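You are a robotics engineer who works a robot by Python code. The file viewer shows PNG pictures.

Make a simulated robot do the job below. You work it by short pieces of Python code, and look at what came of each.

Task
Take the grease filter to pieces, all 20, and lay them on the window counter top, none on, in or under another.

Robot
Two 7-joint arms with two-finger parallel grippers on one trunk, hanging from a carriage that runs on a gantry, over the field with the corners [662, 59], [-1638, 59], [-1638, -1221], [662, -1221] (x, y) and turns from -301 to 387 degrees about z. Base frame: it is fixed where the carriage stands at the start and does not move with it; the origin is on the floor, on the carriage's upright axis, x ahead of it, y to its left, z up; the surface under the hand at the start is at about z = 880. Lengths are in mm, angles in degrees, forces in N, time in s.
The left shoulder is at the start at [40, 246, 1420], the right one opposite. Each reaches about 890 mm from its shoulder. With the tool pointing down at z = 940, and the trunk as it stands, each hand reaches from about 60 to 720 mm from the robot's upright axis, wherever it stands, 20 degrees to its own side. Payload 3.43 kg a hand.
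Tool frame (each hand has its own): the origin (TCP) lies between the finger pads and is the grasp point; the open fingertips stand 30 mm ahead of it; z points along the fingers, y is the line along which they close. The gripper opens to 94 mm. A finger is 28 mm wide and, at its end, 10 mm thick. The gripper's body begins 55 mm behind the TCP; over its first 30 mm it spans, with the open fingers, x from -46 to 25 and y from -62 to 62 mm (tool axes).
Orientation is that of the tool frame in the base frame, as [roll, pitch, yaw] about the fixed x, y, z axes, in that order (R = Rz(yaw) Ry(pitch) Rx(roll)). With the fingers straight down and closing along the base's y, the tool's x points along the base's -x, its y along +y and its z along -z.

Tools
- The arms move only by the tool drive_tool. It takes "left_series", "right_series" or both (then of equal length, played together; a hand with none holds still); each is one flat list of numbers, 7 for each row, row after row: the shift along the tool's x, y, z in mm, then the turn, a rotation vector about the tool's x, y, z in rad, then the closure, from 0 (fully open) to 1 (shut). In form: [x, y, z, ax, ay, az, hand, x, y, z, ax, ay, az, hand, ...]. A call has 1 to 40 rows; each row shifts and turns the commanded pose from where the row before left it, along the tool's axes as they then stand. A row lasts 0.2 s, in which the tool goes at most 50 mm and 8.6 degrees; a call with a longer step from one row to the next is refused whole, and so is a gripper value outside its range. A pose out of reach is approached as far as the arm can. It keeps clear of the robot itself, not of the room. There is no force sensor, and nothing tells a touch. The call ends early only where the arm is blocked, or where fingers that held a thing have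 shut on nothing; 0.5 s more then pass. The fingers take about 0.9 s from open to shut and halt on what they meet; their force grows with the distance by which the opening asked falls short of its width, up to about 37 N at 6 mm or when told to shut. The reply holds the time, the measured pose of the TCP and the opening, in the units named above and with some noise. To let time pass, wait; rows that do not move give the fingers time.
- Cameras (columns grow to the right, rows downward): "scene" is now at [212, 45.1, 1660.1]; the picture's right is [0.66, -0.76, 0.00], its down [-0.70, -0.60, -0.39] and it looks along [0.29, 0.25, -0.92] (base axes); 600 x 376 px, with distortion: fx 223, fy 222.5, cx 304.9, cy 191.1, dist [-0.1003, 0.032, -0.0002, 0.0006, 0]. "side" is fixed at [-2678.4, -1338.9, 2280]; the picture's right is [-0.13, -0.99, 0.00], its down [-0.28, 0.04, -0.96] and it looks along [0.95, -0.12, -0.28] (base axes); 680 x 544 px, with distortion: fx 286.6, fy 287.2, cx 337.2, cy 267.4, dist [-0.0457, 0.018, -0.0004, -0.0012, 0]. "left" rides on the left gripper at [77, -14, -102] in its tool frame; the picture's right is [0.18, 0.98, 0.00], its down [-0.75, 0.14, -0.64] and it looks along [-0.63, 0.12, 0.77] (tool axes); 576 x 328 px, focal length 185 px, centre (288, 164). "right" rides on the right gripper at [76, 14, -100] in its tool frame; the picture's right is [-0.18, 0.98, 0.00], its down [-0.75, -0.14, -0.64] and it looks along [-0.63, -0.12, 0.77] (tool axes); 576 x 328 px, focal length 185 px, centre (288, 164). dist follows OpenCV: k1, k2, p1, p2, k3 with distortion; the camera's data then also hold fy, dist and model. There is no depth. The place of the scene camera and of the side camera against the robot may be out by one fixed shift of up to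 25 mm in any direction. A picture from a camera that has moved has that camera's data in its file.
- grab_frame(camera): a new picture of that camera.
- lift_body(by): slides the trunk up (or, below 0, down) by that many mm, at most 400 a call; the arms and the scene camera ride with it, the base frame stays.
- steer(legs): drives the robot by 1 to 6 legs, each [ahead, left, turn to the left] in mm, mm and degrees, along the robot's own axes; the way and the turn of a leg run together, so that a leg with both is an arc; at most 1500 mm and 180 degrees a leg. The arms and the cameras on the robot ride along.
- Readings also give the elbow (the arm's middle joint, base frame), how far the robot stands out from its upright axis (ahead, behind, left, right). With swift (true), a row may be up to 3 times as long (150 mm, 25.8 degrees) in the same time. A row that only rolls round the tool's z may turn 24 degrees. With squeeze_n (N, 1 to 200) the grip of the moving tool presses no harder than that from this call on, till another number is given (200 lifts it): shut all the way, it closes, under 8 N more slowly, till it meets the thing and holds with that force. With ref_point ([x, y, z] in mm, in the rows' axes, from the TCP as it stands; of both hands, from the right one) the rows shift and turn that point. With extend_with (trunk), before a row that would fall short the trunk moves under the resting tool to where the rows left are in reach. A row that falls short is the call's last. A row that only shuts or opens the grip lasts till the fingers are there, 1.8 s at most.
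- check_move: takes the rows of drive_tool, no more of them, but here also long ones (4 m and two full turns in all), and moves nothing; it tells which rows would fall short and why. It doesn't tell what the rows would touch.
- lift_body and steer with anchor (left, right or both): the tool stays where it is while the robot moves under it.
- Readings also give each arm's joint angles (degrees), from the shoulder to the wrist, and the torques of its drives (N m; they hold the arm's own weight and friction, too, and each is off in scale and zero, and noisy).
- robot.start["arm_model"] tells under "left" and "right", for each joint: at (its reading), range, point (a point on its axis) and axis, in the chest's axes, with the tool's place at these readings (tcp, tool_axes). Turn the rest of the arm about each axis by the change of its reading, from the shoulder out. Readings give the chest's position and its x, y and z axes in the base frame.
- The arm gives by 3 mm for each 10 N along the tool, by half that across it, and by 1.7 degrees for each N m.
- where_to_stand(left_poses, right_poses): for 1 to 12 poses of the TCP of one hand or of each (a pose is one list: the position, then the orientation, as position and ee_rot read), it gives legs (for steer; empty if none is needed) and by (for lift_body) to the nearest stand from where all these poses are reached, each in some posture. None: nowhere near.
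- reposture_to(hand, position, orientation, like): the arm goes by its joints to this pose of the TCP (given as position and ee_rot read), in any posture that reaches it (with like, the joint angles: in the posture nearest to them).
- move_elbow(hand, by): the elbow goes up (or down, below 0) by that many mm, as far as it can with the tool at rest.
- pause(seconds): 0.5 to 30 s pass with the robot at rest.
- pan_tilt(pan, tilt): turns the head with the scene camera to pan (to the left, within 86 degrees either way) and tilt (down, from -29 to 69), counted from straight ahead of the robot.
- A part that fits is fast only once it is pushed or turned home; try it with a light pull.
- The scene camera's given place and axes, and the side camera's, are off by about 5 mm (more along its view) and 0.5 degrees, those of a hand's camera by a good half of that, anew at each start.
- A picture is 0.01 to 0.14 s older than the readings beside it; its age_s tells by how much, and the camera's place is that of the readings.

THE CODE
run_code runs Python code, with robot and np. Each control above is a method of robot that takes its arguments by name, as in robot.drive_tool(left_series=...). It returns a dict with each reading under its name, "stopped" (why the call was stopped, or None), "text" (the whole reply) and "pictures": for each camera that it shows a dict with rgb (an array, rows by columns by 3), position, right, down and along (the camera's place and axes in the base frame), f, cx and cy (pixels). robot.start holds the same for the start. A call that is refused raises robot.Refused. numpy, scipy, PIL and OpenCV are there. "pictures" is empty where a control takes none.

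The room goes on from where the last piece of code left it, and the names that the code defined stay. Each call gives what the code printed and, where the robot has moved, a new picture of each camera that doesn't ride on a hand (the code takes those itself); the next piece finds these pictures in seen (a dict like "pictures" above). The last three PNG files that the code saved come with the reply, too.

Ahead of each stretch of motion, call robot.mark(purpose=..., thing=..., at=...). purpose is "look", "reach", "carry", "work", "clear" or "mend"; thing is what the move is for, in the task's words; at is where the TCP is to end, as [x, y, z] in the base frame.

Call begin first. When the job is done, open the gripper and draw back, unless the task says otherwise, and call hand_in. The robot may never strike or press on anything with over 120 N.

Request:
begin()

```text
The code runs in /workdir/runs/start0.
t: 0.0
left_position: [297.5, 444.5, 999.7]
left_ee_rot: [-180.0, 0.0, 180.0]
left_finger_gap: 93.8
left_joint angles: [-13.0, 6.0, 24.7, 120.7, 27.6, -113.7, -48.7]
left_joint torques: [4.99, 5.37, 1.66, 9.11, 0.03, 0.03, -0.03]
left_elbow: [-6.4, 291.5, 1086.6]
right_position: [317.9, 39.3, 1220.9]
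right_ee_rot: [-180.0, 0.1, -180.0]
right_finger_gap: 93.9
right_joint angles: [115.0, 4.1, -99.7, 117.0, -71.5, 18.7, -156.2]
right_joint torques: [13.33, 1.61, 11.19, -1.78, -0.15, 0.03, 0.06]
right_elbow: [350.1, -239.5, 1557.2]
trunk travel left (down, up): [-653.0, 128.0]
robot x, y, heading: [0.6, -1.1, -0.0]
stands out: [427.0, 94.0, 506.0, 313.0]
chest position: [-0.6, -0.1, 1419.9]
chest axes: [[1.0, 0.0, 0.0], [0.0, 1.0, 0.0], [0.0, 0.0, 1.0]]
head pan, tilt: [41.0, 67.3]
at 0 s; pictures: scene, side
```

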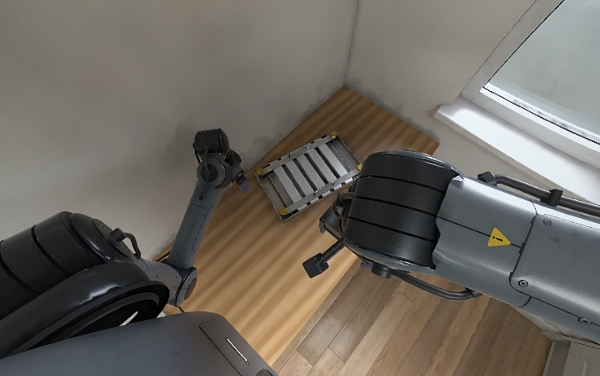

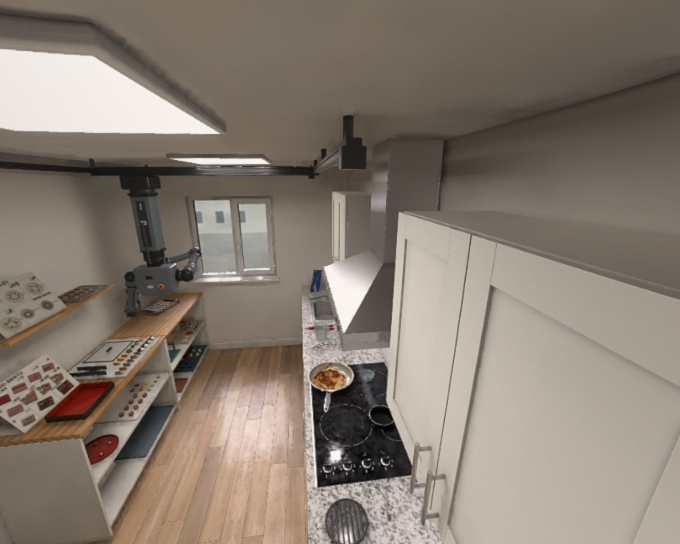

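```python
from PIL import Image
import cv2, json
print(robot.start.keys())
print(robot.start['arm_model'])
def save(p,name,scale=1,crop=None):
    im=p['rgb'] if isinstance(p,dict) else p
    if crop: im=im[crop[1]:crop[3],crop[0]:crop[2]]
    im=cv2.resize(np.ascontiguousarray(im),None,fx=scale,fy=scale,interpolation=cv2.INTER_CUBIC)
    Image.fromarray(im).save(name)
P={}
for c in ['scene','side','left','right']:
    r=robot.grab_frame(camera=c); P[c]=r['pictures'][c]
    print(c,{k:v for k,v in P[c].items() if k!='rgb'})
save(P['scene'],'a.png',6,(230,100,400,250))
save(P['left'],'b.png',2)
save(P['right'],'c.png',2)
```

```text
dict_keys(['stopped', 'text', 't', 'left_position', 'left_ee_rot', 'left_finger_gap', 'left_joint angles', 'left_joint torques', 'left_elbow', 'right_position', 'right_ee_rot', 'right_finger_gap', 'right_joint angles', 'right_joint torques', 'right_elbow', 'trunk travel left (down, up)', 'robot x, y, heading', 'stands out', 'chest position', 'chest axes', 'head pan, tilt', 'pictures', 'arm_model'])
{'left': {'at': [-12.97, 5.97, 24.74, 120.71, 27.56, -113.69, -48.72], 'range': [[-66.0, 170.0], [-23.0, 147.0], [-147.0, 147.0], [2.0, 144.0], [-84.0, 84.0], [-115.0, 115.0], [-172.0, 172.0]], 'point': [[40.0, 173.2, 0.0], [40.0, 246.2, 0.0], [17.3, 256.7, -98.5], [-7.6, 294.4, -333.4], [250.7, 390.1, -261.2], [297.9, 443.9, -229.8], [297.9, 443.9, -284.8]], 'axis': [[0.0, -1.0, 0.0], [0.9745, 0.0, -0.2244], [0.2232, -0.1039, 0.9692], [0.3866, -0.9033, -0.1859], [-0.265, -0.3019, 0.9158], [0.7515, -0.6598, 0.0], [0.0, 0.0, 1.0]], 'slides': [False, False, False, False, False, False, False], 'tcp': [297.9, 443.9, -419.8], 'tool_axes': [[-1.0, 0.0001, 0.0], [0.0001, 1.0, 0.0], [0.0, 0.0, -1.0]]}, 'right': {'at': [115.04, 4.12, -99.65, 116.97, -71.54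, 18.74, -156.19], 'range': [[-66.0, 170.0], [-23.0, 147.0], [-147.0, 147.0], [2.0, 144.0], [-84.0, 84.0], [-115.0, 115.0], [-172.0, 172.0]], 'point': [[40.0, -173.2, 0.0], [40.0, -246.2, 0.0], [131.9, -253.5, 42.9], [350.4, -239.8, 139.2], [295.6, 29.4, 64.3], [318.5, 39.5, -9.7], [318.5, 39.5, -64.7]], 'axis': [[0.0, -1.0, 0.0], [0.4232, 0.0, -0.906], [0.9037, -0.0719, 0.4221], [-0.4063, 0.1672, 0.8983], [0.8667, 0.3819, 0.3209], [-0.4032, 0.9151, -0.0001], [-0.0003, -0.0003, -1.0]], 'slides': [False, False, False, False, False, False, False], 'tcp': [318.5, 39.5, -199.7], 'tool_axes': [[-1.0, 0.0006, 0.0003], [0.0006, 1.0, -0.0003], [-0.0003, -0.0003, -1.0]]}}
scene {'position': array([ 212. ,   45.1, 1660.1]), 'right': array([ 0.6557, -0.755 ,  0.    ]), 'down': array([-0.6964, -0.6048, -0.3864]), 'along': array([ 0.2917,  0.2534, -0.9223]), 'f': 223.0, 'cx': 304.9, 'cy': 191.1, 'fy': 222.5, 'dist': array([-0.1003,  0.032 , -0.0002,  0.0006,  0.    ]), 'model': 'radial', 'age_s': 0.108}
side {'position': array([-2678.4, -1338.9,  2280. ]), 'right': array([-0.1267, -0.9919,  0.    ]), 'down': array([-0.2827,  0.0361, -0.9585]), 'along': array([ 0.9508, -0.1215, -0.285 ]), 'f': 286.6, 'cx': 337.2, 'cy': 267.4, 'fy': 287.2, 'dist': array([-0.0457,  0.018 , -0.0004, -0.0012,  0.    ]), 'model': 'radial', 'age_s': 0.127}
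left {'position': array([ 220. ,  429. , 1101.8]), 'right': array([-1.857e-01,  9.826e-01, -3.000e-04]), 'down': array([0.7528, 0.1425, 0.6426]), 'along': array([ 0.6314,  0.1191, -0.7662]), 'f': 184.7, 'cx': 288.0, 'cy': 164.0, 'age_s': 0.114}
right {'position': array([ 242.6,   54.1, 1319.9]), 'right': array([1.842e-01, 9.829e-01, 1.000e-04]), 'down': array([ 0.7542, -0.1413,  0.6413]), 'along': array([ 0.6304, -0.1181, -0.7673]), 'f': 184.7, 'cx': 288.0, 'cy': 164.0, 'age_s': 0.119}
at 0 s; pictures: a.png, b.png, c.png
```

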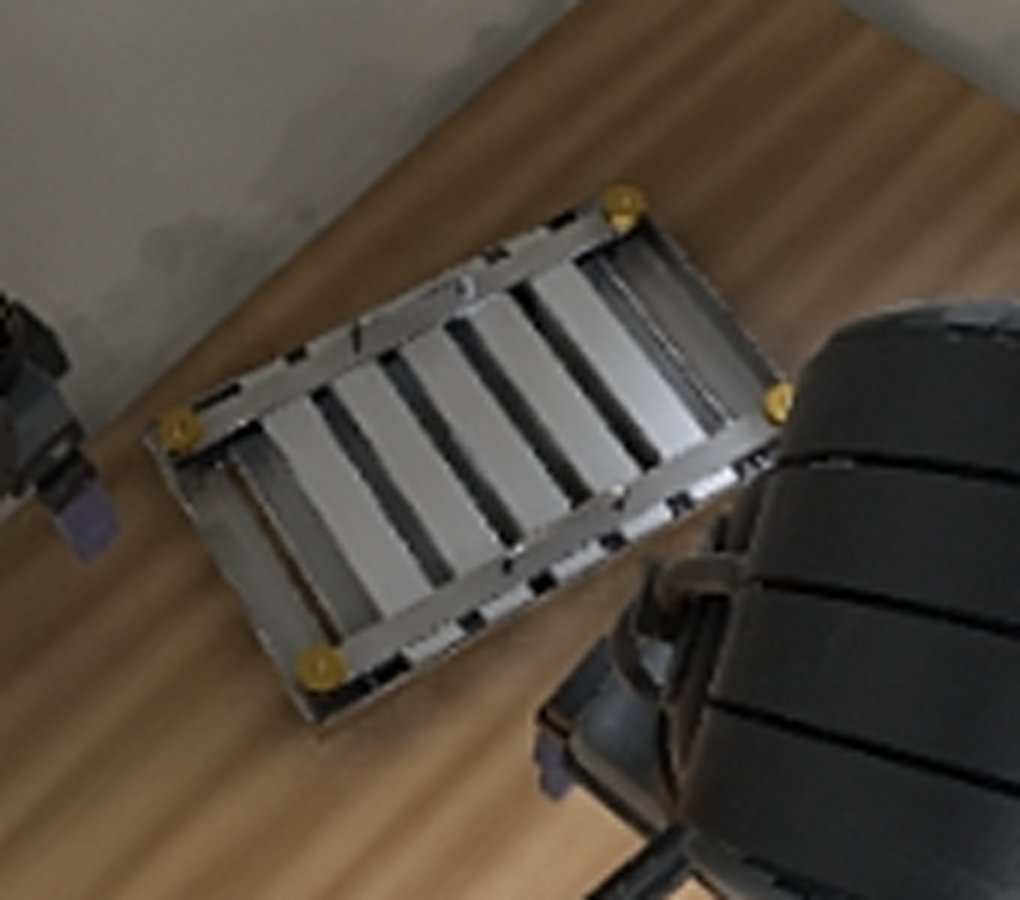

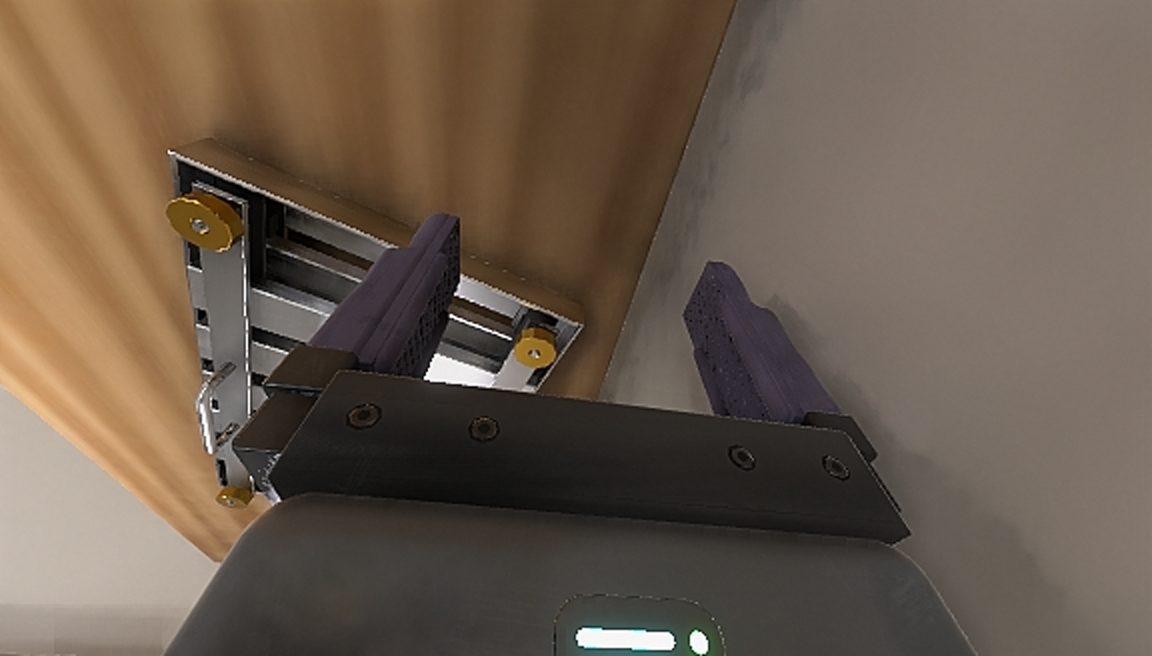

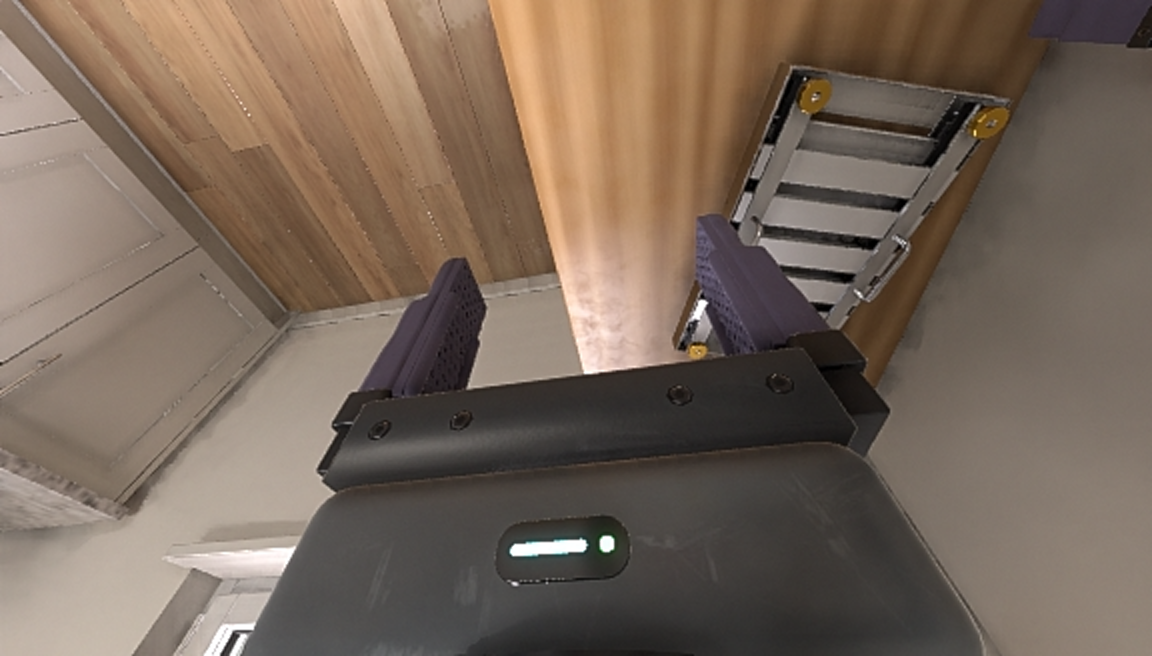

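```python
def avg(c,n=6):
    ims=[];p=None
    for i in range(n):
        p=robot.grab_frame(camera=c)['pictures'][c]; ims.append(p['rgb'].astype(float))
    p=dict(p); p['rgb']=np.clip(np.mean(ims,0)+.5,0,255).astype(np.uint8); return p
P={c:avg(c) for c in ['scene','side','left','right']}
P0=P
save(P['left'],'a.png',5,(70,55,310,265))
save(P['right'],'b.png',6,(325,20,520,190))
save(P['side'],'c.png',4,(0,230,260,480))
print(robot.grab_frame(camera='left')['text'])
```

```text
taken
at 0 s; pictures: a.png, b.png, c.png
```

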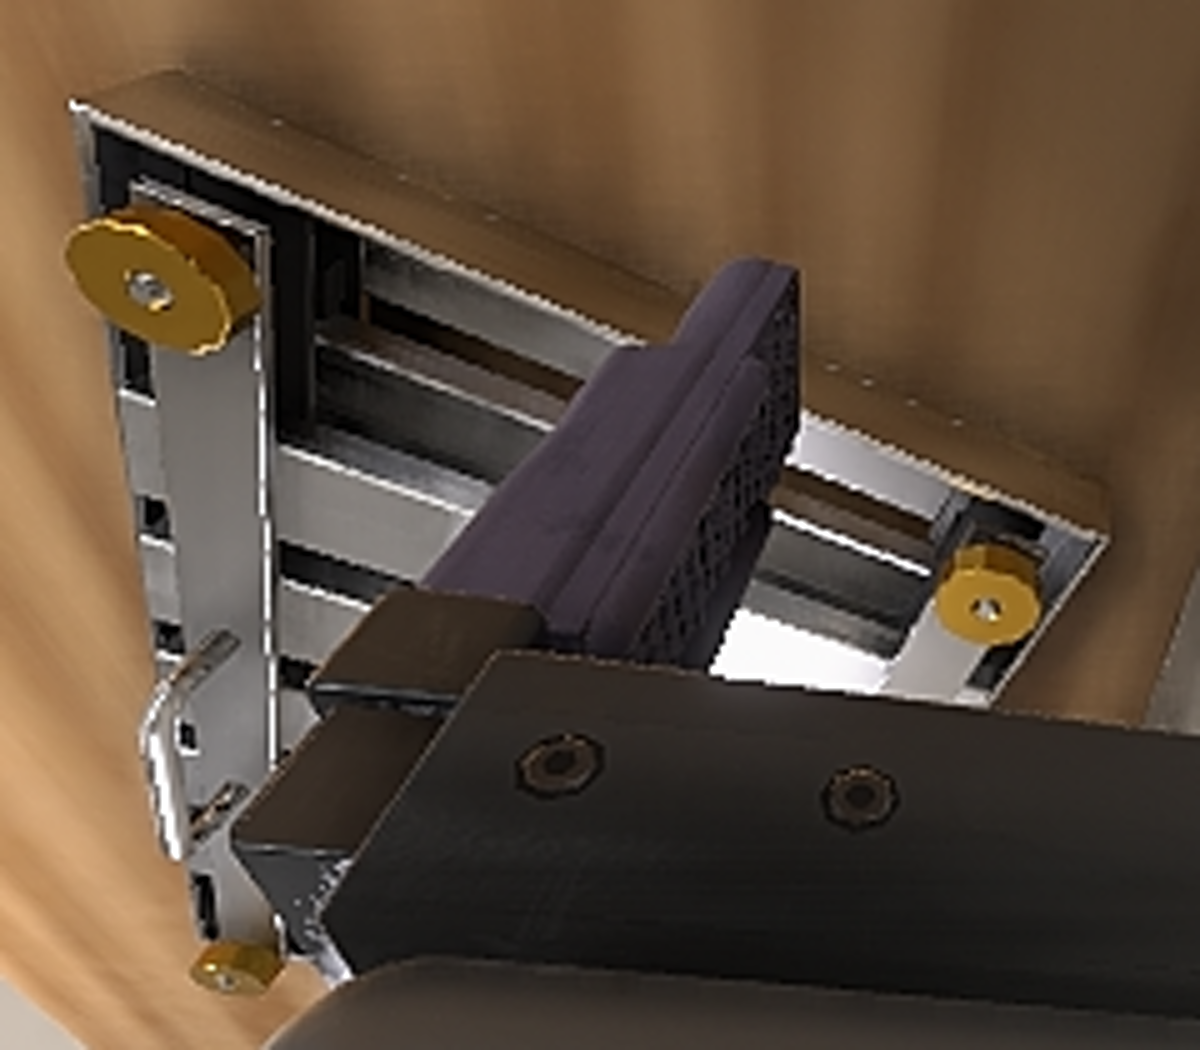

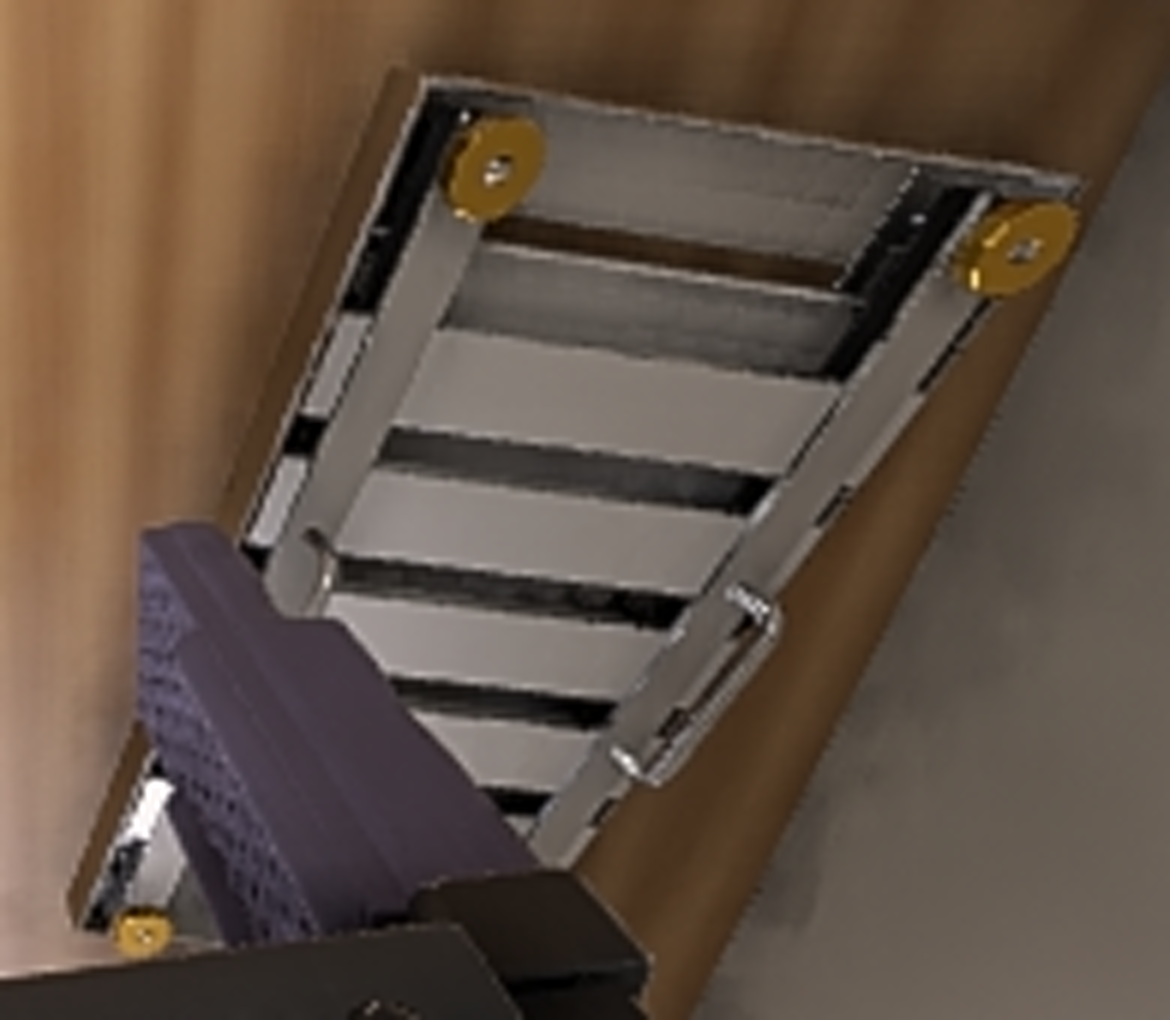

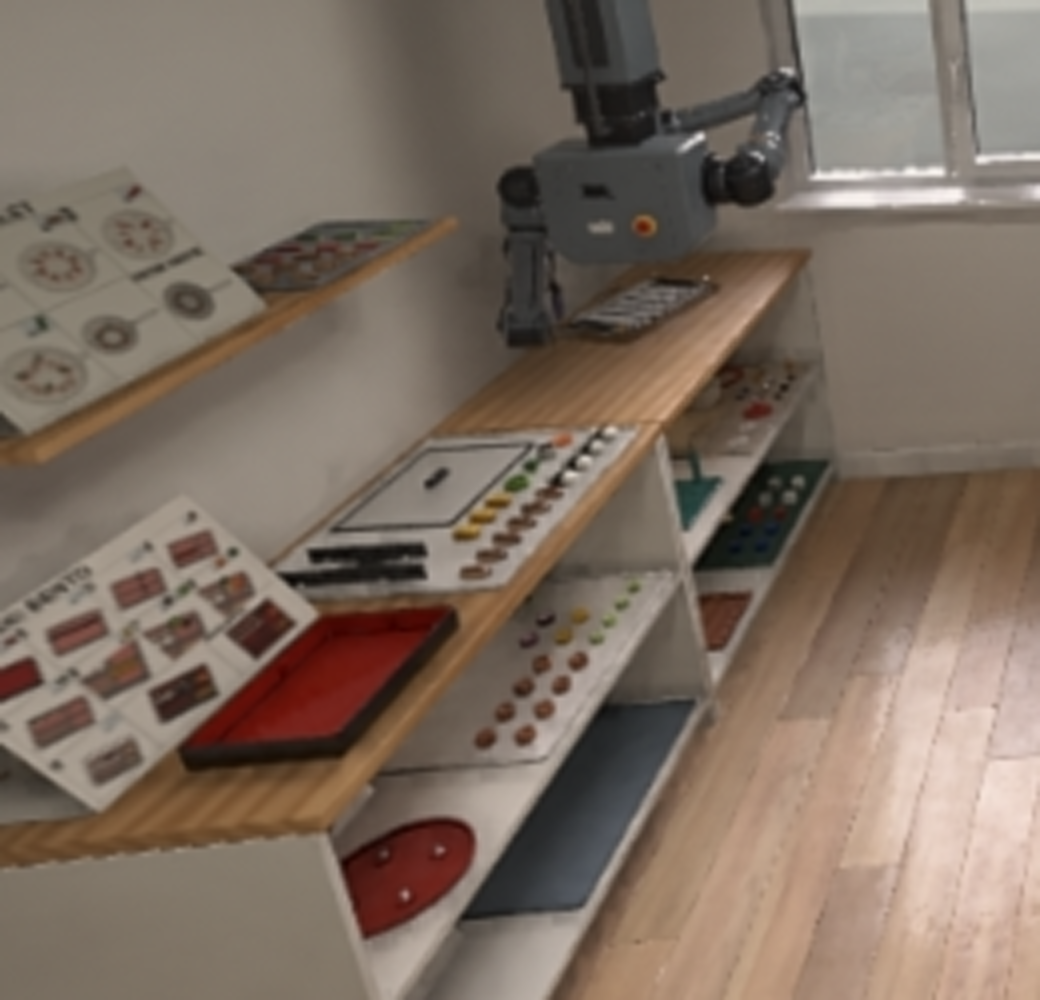

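```python
from scipy.spatial.transform import Rotation as Rot, Slerp
np.set_printoptions(precision=2,suppress=True,linewidth=150)
def camR(p):
    M=np.array([p['right'],p['down'],p['along']],float).T
    U,_,V=np.linalg.svd(M); return U@V
def camK(p): return np.array([[p['f'],0,p['cx']],[0,p.get('fy',p['f']),p['cy']],[0,0,1.]])
PO=0.5  # continuous pixel coordinate (edge-based): index+0.5
def ray(p,u,v):
    d=np.array(p.get('dist',np.zeros(5)),float)
    q=cv2.undistortPointsIter(np.array([[[u,v]]],float),camK(p),d,None,None,(3,50,1e-9))[0,0]
    r=camR(p)@np.array([q[0],q[1],1]); return np.array(p['position'],float),r/np.linalg.norm(r)
def onz(p,u,v,z):
    o,r=ray(p,u,v); return o+r*(z-o[2])/r[2]
def proj(p,X):
    X=np.atleast_2d(np.array(X,float)); c=(X-p['position'])@camR(p)
    x=c[:,0]/c[:,2]; y=c[:,1]/c[:,2]
    k1,k2,p1,p2,k3=p.get('dist',np.zeros(5)); r2=x*x+y*y; s=1+k1*r2+k2*r2**2+k3*r2**3
    xd=x*s+2*p1*x*y+p2*(r2+2*x*x); yd=y*s+p1*(r2+2*y*y)+2*p2*x*y
    o=np.stack([p['f']*xd+p['cx'],p.get('fy',p['f'])*yd+p['cy']],1); o[c[:,2]<=1]=-1e4
    return o
def tri(obs):
    A=np.zeros((3,3));b=np.zeros(3);rs=[]
    for p,u,v in obs:
        o,r=ray(p,u,v); M=np.eye(3)-np.outer(r,r); A+=M;b+=M@o; rs.append((o,M))
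    X=np.linalg.solve(A,b); return X,[round(float(np.linalg.norm(M@(X-o))),1) for o,M in rs]
def topview(p,z,x0,x1,y0,y1,s=1,grid=50):
    xs=np.arange(x0,x1,1/s)+.5/s; ys=np.arange(y1,y0,-1/s)-.5/s
    X,Y=np.meshgrid(xs,ys); uv=proj(p,np.stack([X.ravel(),Y.ravel(),np.full(X.size,z)],1))-PO
    im=cv2.remap(p['rgb'],uv[:,0].reshape(X.shape).astype('f4'),uv[:,1].reshape(X.shape).astype('f4'),cv2.INTER_CUBIC)
    if grid:
        for x in range(int(np.ceil(x0/grid)*grid),int(x1),grid):
            cv2.putText(im,str(x),(int((x-x0)*s),12),0,.4,(0,255,255),1)
            for y in range(int(np.ceil(y0/grid)*grid),int(y1),grid):
                cv2.circle(im,(int((x-x0)*s),int((y1-y)*s)),1,(0,255,255),-1)
        for y in range(int(np.ceil(y0/grid)*grid),int(y1),grid): cv2.putText(im,str(y),(0,int((y1-y)*s)),0,.4,(0,255,255),1)
    return im
L=lambda u,v:(P['left'],70+u/5,55+v/5)
R_=lambda u,v:(P['right'],325+u/6,20+v/6)
S=lambda u,v:(P['scene'],230+u/6,100+v/6)
print('n1',tri([L(146,287),R_(498,169)]),tri([L(146,287),R_(498,169),S(320,667)]))
print('n2',tri([L(987,607),R_(1025,249)]),tri([L(987,607),R_(1025,249),S(178,430)]))
print('n3',tri([L(225,979),R_(143,935)]),tri([L(225,979),R_(143,935),S(785,402)]))
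print('corner top',tri([L(72,102),R_(422,76)]),'bottom',tri([L(180,70),R_(392,68)]))
print('corner2',tri([L(1108,538),R_(1082,178)]))
Image.fromarray(topview(P['scene'],880,-700,1300,-200,800,.7,100)).save('a.png')
Image.fromarray(topview(P['side'],880,-900,1300,-200,800,.6,100)).save('b.png')
Image.fromarray(topview(P['right'],880,100,1300,-200,800,1,100)).save('c.png')
```

```text
n1 (array([334.31, 258.07, 927.24]), [1.3, 1.3]) (array([336.27, 256.1 , 925.83]), [2.2, 3.0, 3.5])
n2 (array([392.28, 433.05, 922.49]), [1.6, 1.6]) (array([393.59, 431.79, 920.92]), [2.5, 2.4, 3.4])
n3 (array([640.89, 160.66, 931.37]), [2.2, 2.2]) (array([650.23, 156.42, 927.78]), [1.7, 7.7, 6.5])
corner top (array([308.67, 240.79, 906.08]), [2.0, 2.0]) bottom (array([308.67, 242.56, 880.23]), [2.2, 2.2])
corner2 (array([382.16, 464.24, 897.92]), [2.0, 2.0])
at 0 s; pictures: a.png, b.png, c.png
```

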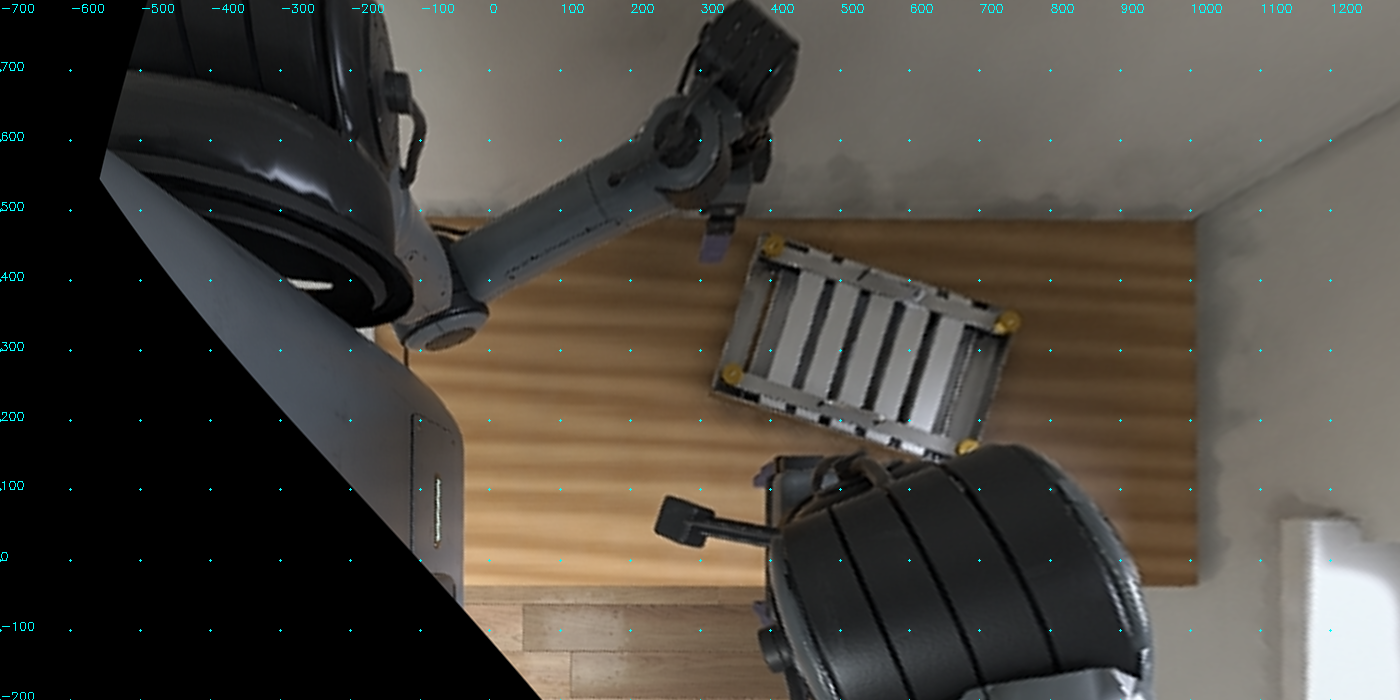

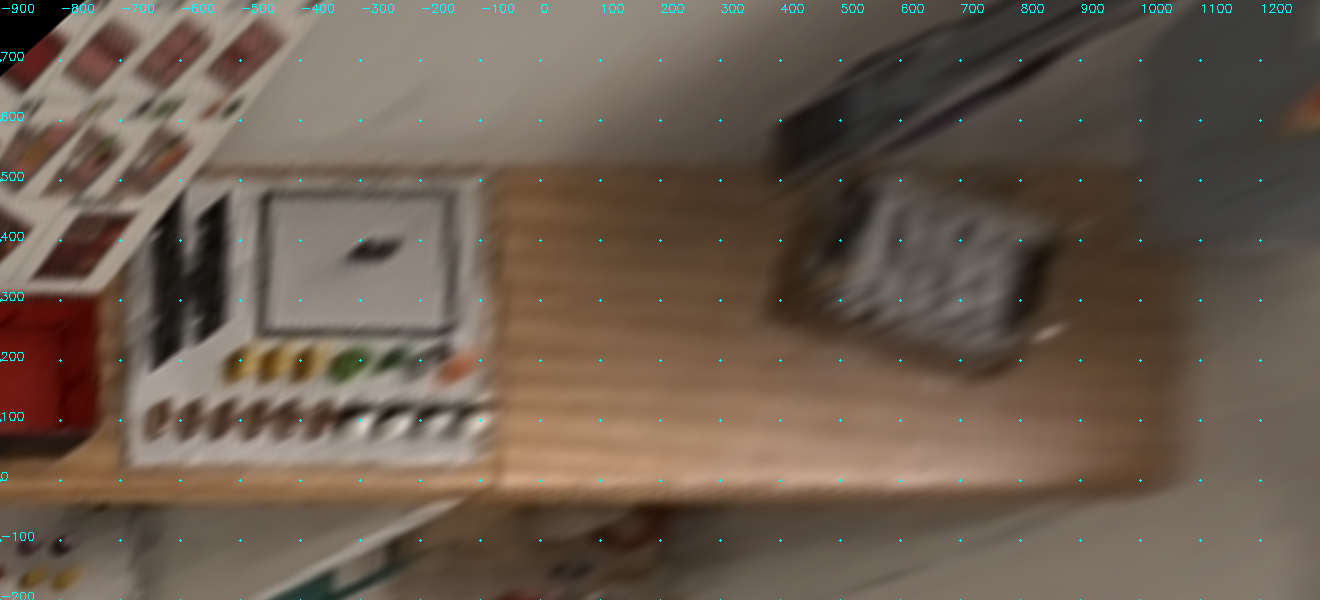

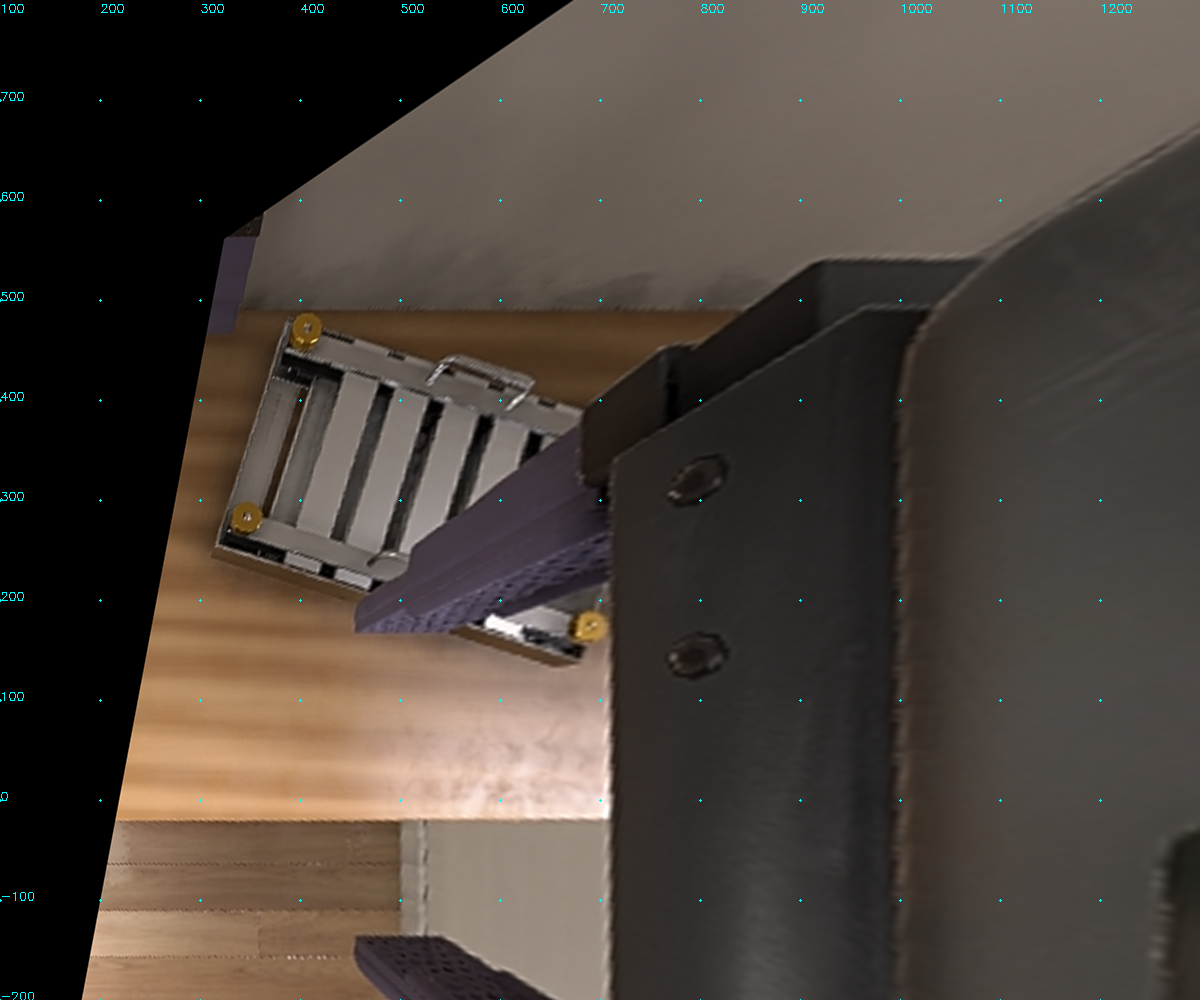

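```python
print(onz(P['left'],736/2,0,880),onz(P['left'],600/2,398/2,880))
def planeview(p,O,ex,ey,w,h,s=1):
    a=np.arange(0,w,1/s)+.5/s; b=np.arange(0,h,1/s)+.5/s
    A,B=np.meshgrid(a,b); X=np.array(O,float)+A.reshape(-1,1)*np.array(ex,float)+B.reshape(-1,1)*np.array(ey,float)
    uv=proj(p,X)-PO
    return cv2.remap(p['rgb'],uv[:,0].reshape(A.shape).astype('f4'),uv[:,1].reshape(A.shape).astype('f4'),cv2.INTER_CUBIC)
def enh(im):
    g=cv2.cvtColor(im,cv2.COLOR_RGB2GRAY).astype('f4'); b=cv2.GaussianBlur(g,(0,0),25)
    return np.clip(128+(g-b)/(b+5)*700,0,255).astype('u1')
for nm,y in (('a',510),('b',560)):
    ims=[enh(planeview(P[c],[0,y,1100],[1,0,0],[0,0,-1],1000,280,1.2)) for c in ['scene','left','right']]
    Image.fromarray(np.vstack(ims)).save(nm+'.png')
save(P['side'],'c.png',3,(0,120,400,440))
```

```text
[200.51 498.38 880.  ] [482.27 501.26 880.  ]
at 0 s; pictures: a.png, b.png, c.png
```

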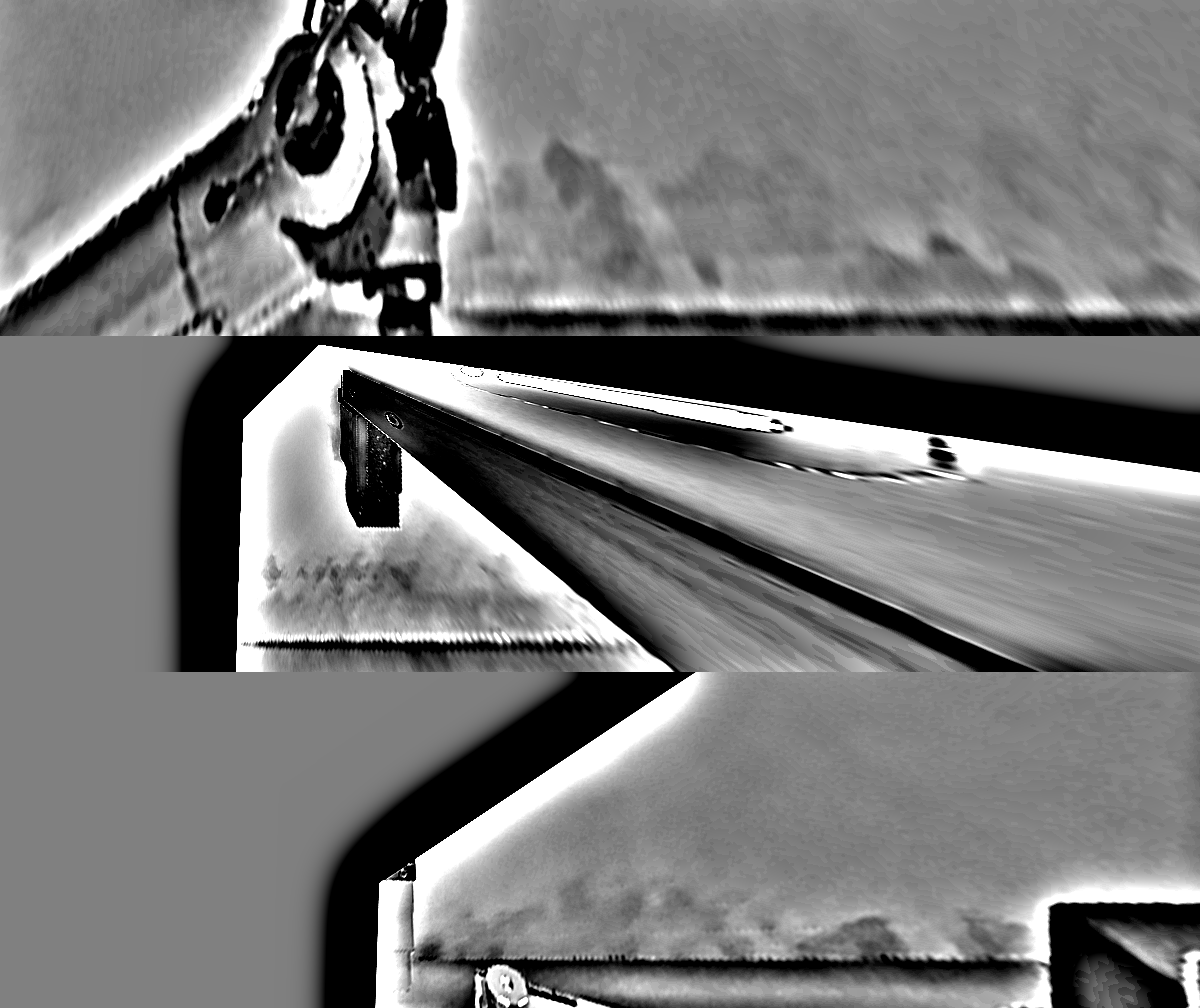

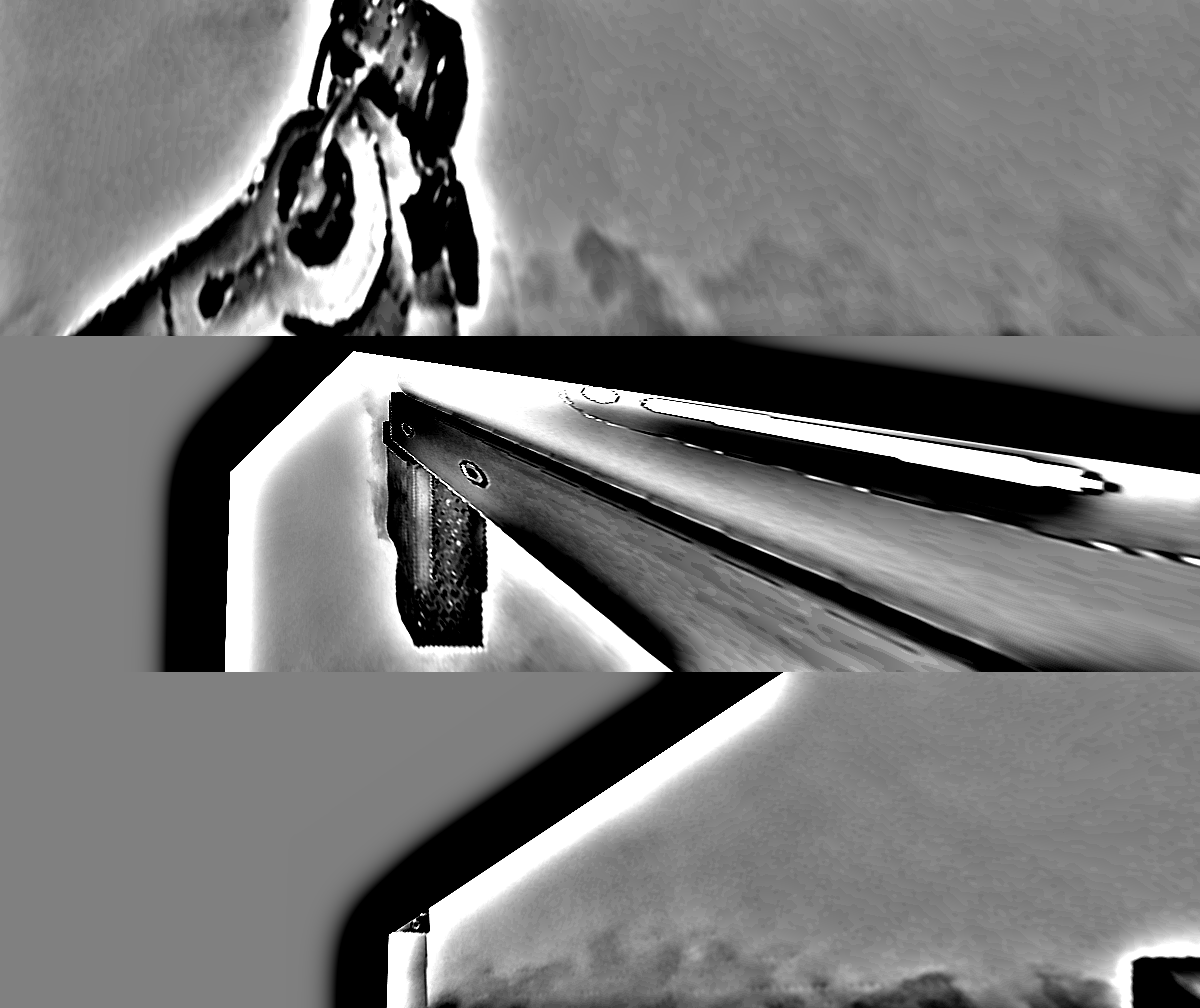

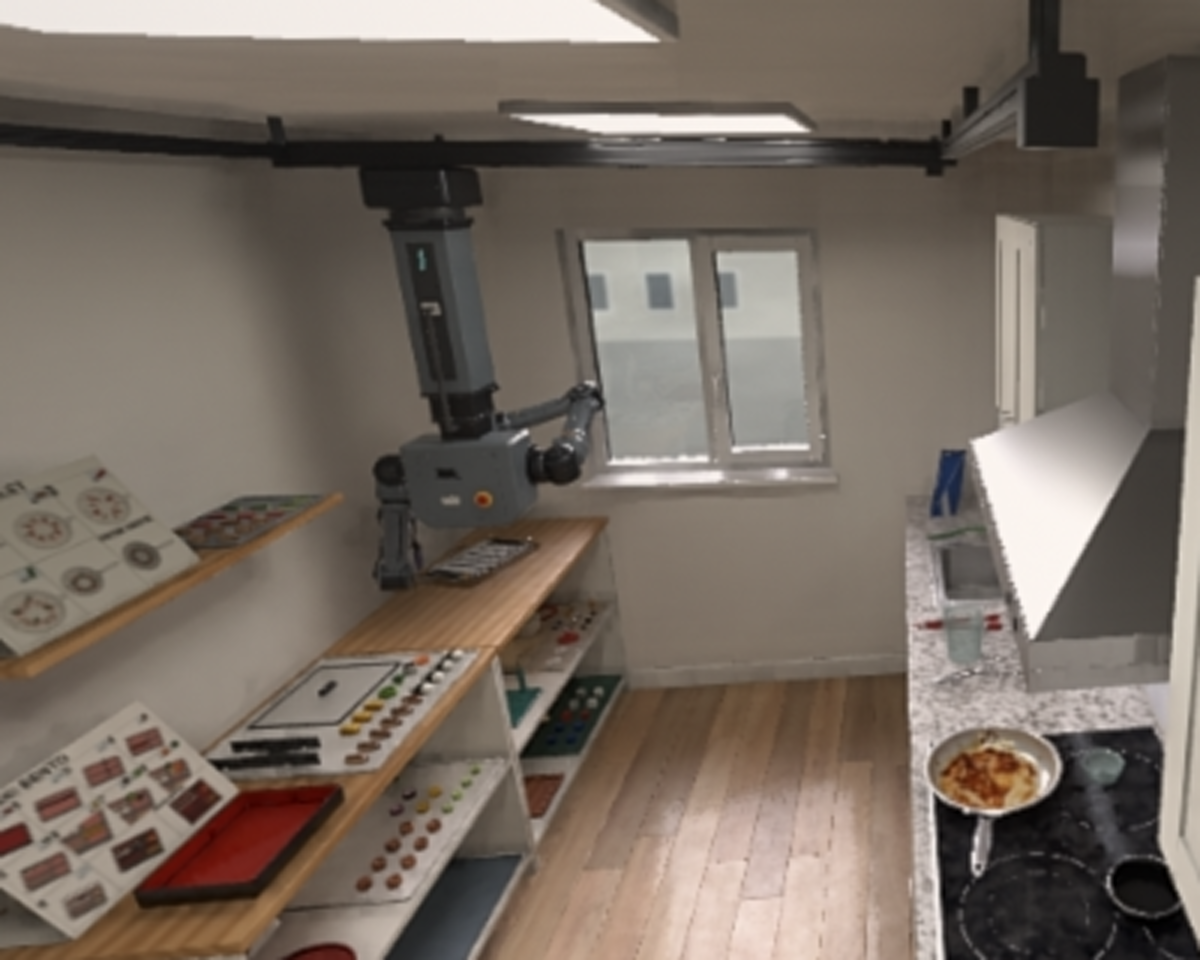

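```python
AM=robot.start['arm_model']
def fk(h,q,full=False):
    m=AM[h]; R=np.eye(3); t=np.zeros(3); pts=[];axs=[]
    for i in range(7):
        p=np.array(m['point'][i]);a=np.array(m['axis'][i]);a=a/np.linalg.norm(a)
        pts.append(R@p+t);axs.append(R@a)
        Ri=Rot.from_rotvec(a*np.radians(q[i]-m['at'][i])).as_matrix()
        t=t+R@(p-Ri@p); R=R@Ri
    X=R@np.array(m['tcp'])+t; Rt=R@np.array(m['tool_axes']).T
    return (X,Rt,np.array(pts),np.array(axs)) if full else (X,Rt)
def Rz(a): return Rot.from_euler('z',a,degrees=True).as_matrix()
def down(yaw): return Rot.from_euler('xyz',[180,0,yaw],degrees=True).as_matrix()  # tool x points to yaw
from scipy.optimize import least_squares
def ik(h,X,Rt,stand,q0,w=0.02):
    x,y,hd,z=stand; Xc=Rz(-hd)@(np.array(X,float)-[x,y,z]); Rc=Rz(-hd)@Rt
    rg=np.array(AM[h]['range']); rg[6]=[-720,720]; q0=np.clip(q0,rg[:,0]+.1,rg[:,1]-.1)
    def f(q):
        a,b=fk(h,q); return np.r_[a-Xc,200*Rot.from_matrix(b@Rc.T).as_rotvec(),w*(q-q0)[:6]]
    s=least_squares(f,q0,bounds=(rg[:,0],rg[:,1])); el=Rz(hd)@fk(h,s.x,True)[2][3]+[x,y,z]
    return s.x,np.linalg.norm(s.fun[:6]),el
print(fk('left',np.zeros(7),True)); print(fk('right',np.zeros(7),True))
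for stand in [(470,-170,90,1480),(470,-220,90,1420)]:
  print(stand)
  for h,q0,pts in (('left',[20,20,0,70,0,-80,0],[(334,258,945),(392,433,945),(-60,370,910),(-60,110,910),(250,110,910),(500,300,920)]),('right',[20,20,0,70,0,80,0],[(650,156,945),(708,331,945),(920,250,910),(520,40,910),(500,300,920)])):
    for X in pts:
        print(h,X,*ik(h,X,down(270),stand,np.array(q0,float)))
  for X in pts: print('right high',X,*ik('right',X,down(270),stand,np.array(AM['right']['at'])))
print(robot.where_to_stand(left_poses=[[334,258,945,180,0,270],[392,433,945,180,0,270],[-50,370,910,180,0,270]],right_poses=[[650,156,945,180,0,270],[708,331,945,180,0,270],[900,250,910,180,0,270]])['text'])
```

```text
(array([  40.1 ,  246.13, -889.97]), array([[-1.,  0.,  0.],
       [ 0.,  1., -0.],
       [-0., -0., -1.]]), array([[  40.  ,  173.2 ,    0.  ],
       [  40.  ,  246.2 ,    0.  ],
       [  39.99,  246.13, -101.63],
       [  71.33,  246.12, -338.77],
       [  40.09,  246.11, -621.81],
       [  40.09,  246.14, -699.97],
       [  40.1 ,  246.14, -754.97]]), array([[ 0., -1.,  0.],
       [ 1.,  0.,  0.],
       [-0.,  0.,  1.],
       [-0., -1.,  0.],
       [ 1., -0., -0.],
       [-0., -1.,  0.],
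       [-0.,  0.,  1.]]))
(array([  39.99, -246.27, -889.95]), array([[-1.,  0., -0.],
       [ 0.,  1., -0.],
       [ 0., -0., -1.]]), array([[  40.  , -173.2 ,    0.  ],
       [  40.  , -246.2 ,    0.  ],
       [  39.97, -246.19, -101.68],
       [  71.22, -246.23, -338.8 ],
       [  39.94, -246.25, -621.83],
       [  39.98, -246.28, -699.95],
       [  39.95, -246.29, -754.95]]), array([[ 0., -1.,  0.],
       [-1.,  0.,  0.],
       [-0., -0., -1.],
       [ 0., -1.,  0.],
       [-1.,  0.,  0.],
       [-0., -1.,  0.],
       [-0., -0., -1.]]))
(470, -170, 90, 1480)
left (334, 258, 945) [  1.52  -0.59 -15.18  92.17  -2.64 -93.8   17.83] 0.00377601774016673 [ 235.56  -90.78 1142.26]
left (392, 433, 945) [ 38.53 -10.25 -13.14  38.58  -1.67 -78.23  18.25] 0.015430952287964789 [ 291.18  100.72 1239.22]
left (-60, 370, 910) [ 35.49  19.    22.82  32.73  -3.59 -72.34 -25.92] 0.018791902818071488 [ 102.09   77.2  1239.17]
left (-60, 110, 910) [ -1.94  -2.52  47.78  91.79  10.56 -88.59 -58.38] 0.00985512057514387 [ 215.6  -120.5  1140.02]
left (250, 110, 910) [-25.1    2.65  -5.39 110.62  -1.17 -85.39   7.17] 0.007957497251022376 [ 211.17 -245.38 1160.2 ]
left (500, 300, 920) [ 18.9  -11.11 -30.58  62.46  -4.5  -84.26  36.83] 0.004381791311256426 [ 304.77    2.2  1177.16]
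right (650, 156, 945) [-16.52   3.73 -12.42 110.01  -0.24 -93.07  13.19] 0.022585545675252363 [ 731.58 -197.04 1146.78]
right (708, 331, 945) [ 11.66  -0.2   -0.92  80.19  -0.4  -91.85   1.33] 0.01981917682691892 [ 714.53  -30.93 1154.51]
right (920, 250, 910) [ 29.37  53.54 -51.52  71.03 -64.07 -24.24  89.93] 0.01893463634997996 [ 974.15   -4.67 1296.91]
right (520, 40, 910) [-28.03 -23.   -26.9  101.14  78.98 -57.99 -61.07] 0.031132236282382438 [ 570.83 -249.4  1196.5 ]
right (500, 300, 920) [ 14.64  -6.48 -25.04  70.59  -7.67 -86.52  33.46] 0.01957368529305629 [ 664.85  -17.9  1162.88]
right high (650, 156, 945) [  79.22   30.04 -132.34  107.7   -45.7   -22.12 -197.75] 0.011294010680684885 [ 865.8   165.54 1402.26]
right high (708, 331, 945) [  78.41   27.9  -124.73   74.83  -48.73   -0.3  -219.92] 0.005713439982141589 [ 852.02  171.52 1399.98]
right high (920, 250, 910) [  73.17   53.47 -126.58   77.14  -39.05    0.03 -242.85] 0.008126270918889756 [ 973.48   76.97 1397.92]
right high (520, 40, 910) [  70.57    2.55 -136.21  105.78  -48.18  -30.52 -170.3 ] 0.01176780214415274 [ 709.63  182.57 1345.76]
right high (500, 300, 920) [  73.64    0.29 -126.01   63.37  -50.83    0.08 -201.53] 0.010874009887135924 [ 692.59  190.01 1366.85]
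(470, -220, 90, 1420)
left (334, 258, 945) [  10.     -2.64  -13.57   91.36   -1.   -101.7    14.8 ] 0.0036549620518109235 [ 246.85  -91.31 1092.36]
left (392, 433, 945) [ 51.73 -12.    -9.57  25.45  -0.99 -78.15  16.28] 0.04174040773292405 [ 299.42   98.42 1239.69]
left (-60, 370, 910) [ 46.16  20.74  18.14  25.26  -1.87 -74.87 -25.47] 0.03736725958733535 [  94.79   66.64 1224.38]
left (-60, 110, 910) [  0.55   2.91  40.22  95.3   13.82 -97.82 -53.96] 0.007848857545552354 [ 186.48 -152.88 1082.93]
left (250, 110, 910) [-17.2    2.35  -6.12 114.29   3.43 -96.96   3.14] 0.00697571604170318 [ 213.35 -250.35 1087.3 ]
left (500, 300, 920) [ 26.   -13.8  -26.02  61.05  -4.82 -90.26  34.05] 0.0046020280641139825 [ 318.    -11.91 1139.61]
right (650, 156, 945) [  -7.69    2.02  -11.71  111.59    1.72 -103.65   10.2 ] 0.022636687175521725 [ 721.86 -195.05 1080.14]
right (708, 331, 945) [ 20.73  -0.29  -1.05  77.5    0.71 -98.23   0.37] 0.019583124977315486 [ 713.95  -30.87 1114.19]
right (920, 250, 910) [ 41.32  52.7  -55.43  68.57 -72.66 -22.38  93.63] 0.019003215997013375 [ 970.11  -17.61 1262.13]
right (520, 40, 910) [-13.53   9.88 -38.17 113.75  -6.27 -97.1   45.45] 0.024045735780564802 [ 755.32 -234.99 1086.52]
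right (500, 300, 920) [ 21.79  -9.36 -21.43  69.4   -5.31 -93.03  28.59] 0.01936083200191291 [ 649.87  -29.6  1122.1 ]
right high (650, 156, 945) [  87.21   31.72 -128.29  108.68  -52.38  -14.12 -197.05] 0.008735223286201209 [ 873.43  119.81 1385.95]
right high (708, 331, 945) [  84.35   25.87 -123.08   70.24  -54.64    6.46 -222.05] 0.006500420729827146 [ 840.43  133.08 1371.87]
right high (920, 250, 910) [  81.     52.43 -125.29   75.89  -47.44    4.09 -243.17] 0.00615281057504645 [ 969.17   41.2  1366.67]
right high (520, 40, 910) [  79.99    6.13 -130.94  110.99  -52.89  -23.42 -169.38] 0.009715564143611464 [ 728.91  150.66 1340.82]
right high (500, 300, 920) [  80.09   -0.43 -124.38   60.43  -55.09    7.14 -203.82] 0.013453668219910335 [ 687.83  150.51 1344.34]
legs: [[300.0, 56.1, 0.0], [0.0, 0.0, 60.0]]
by: 0.0
at 0 s; pictures: scene, side
```

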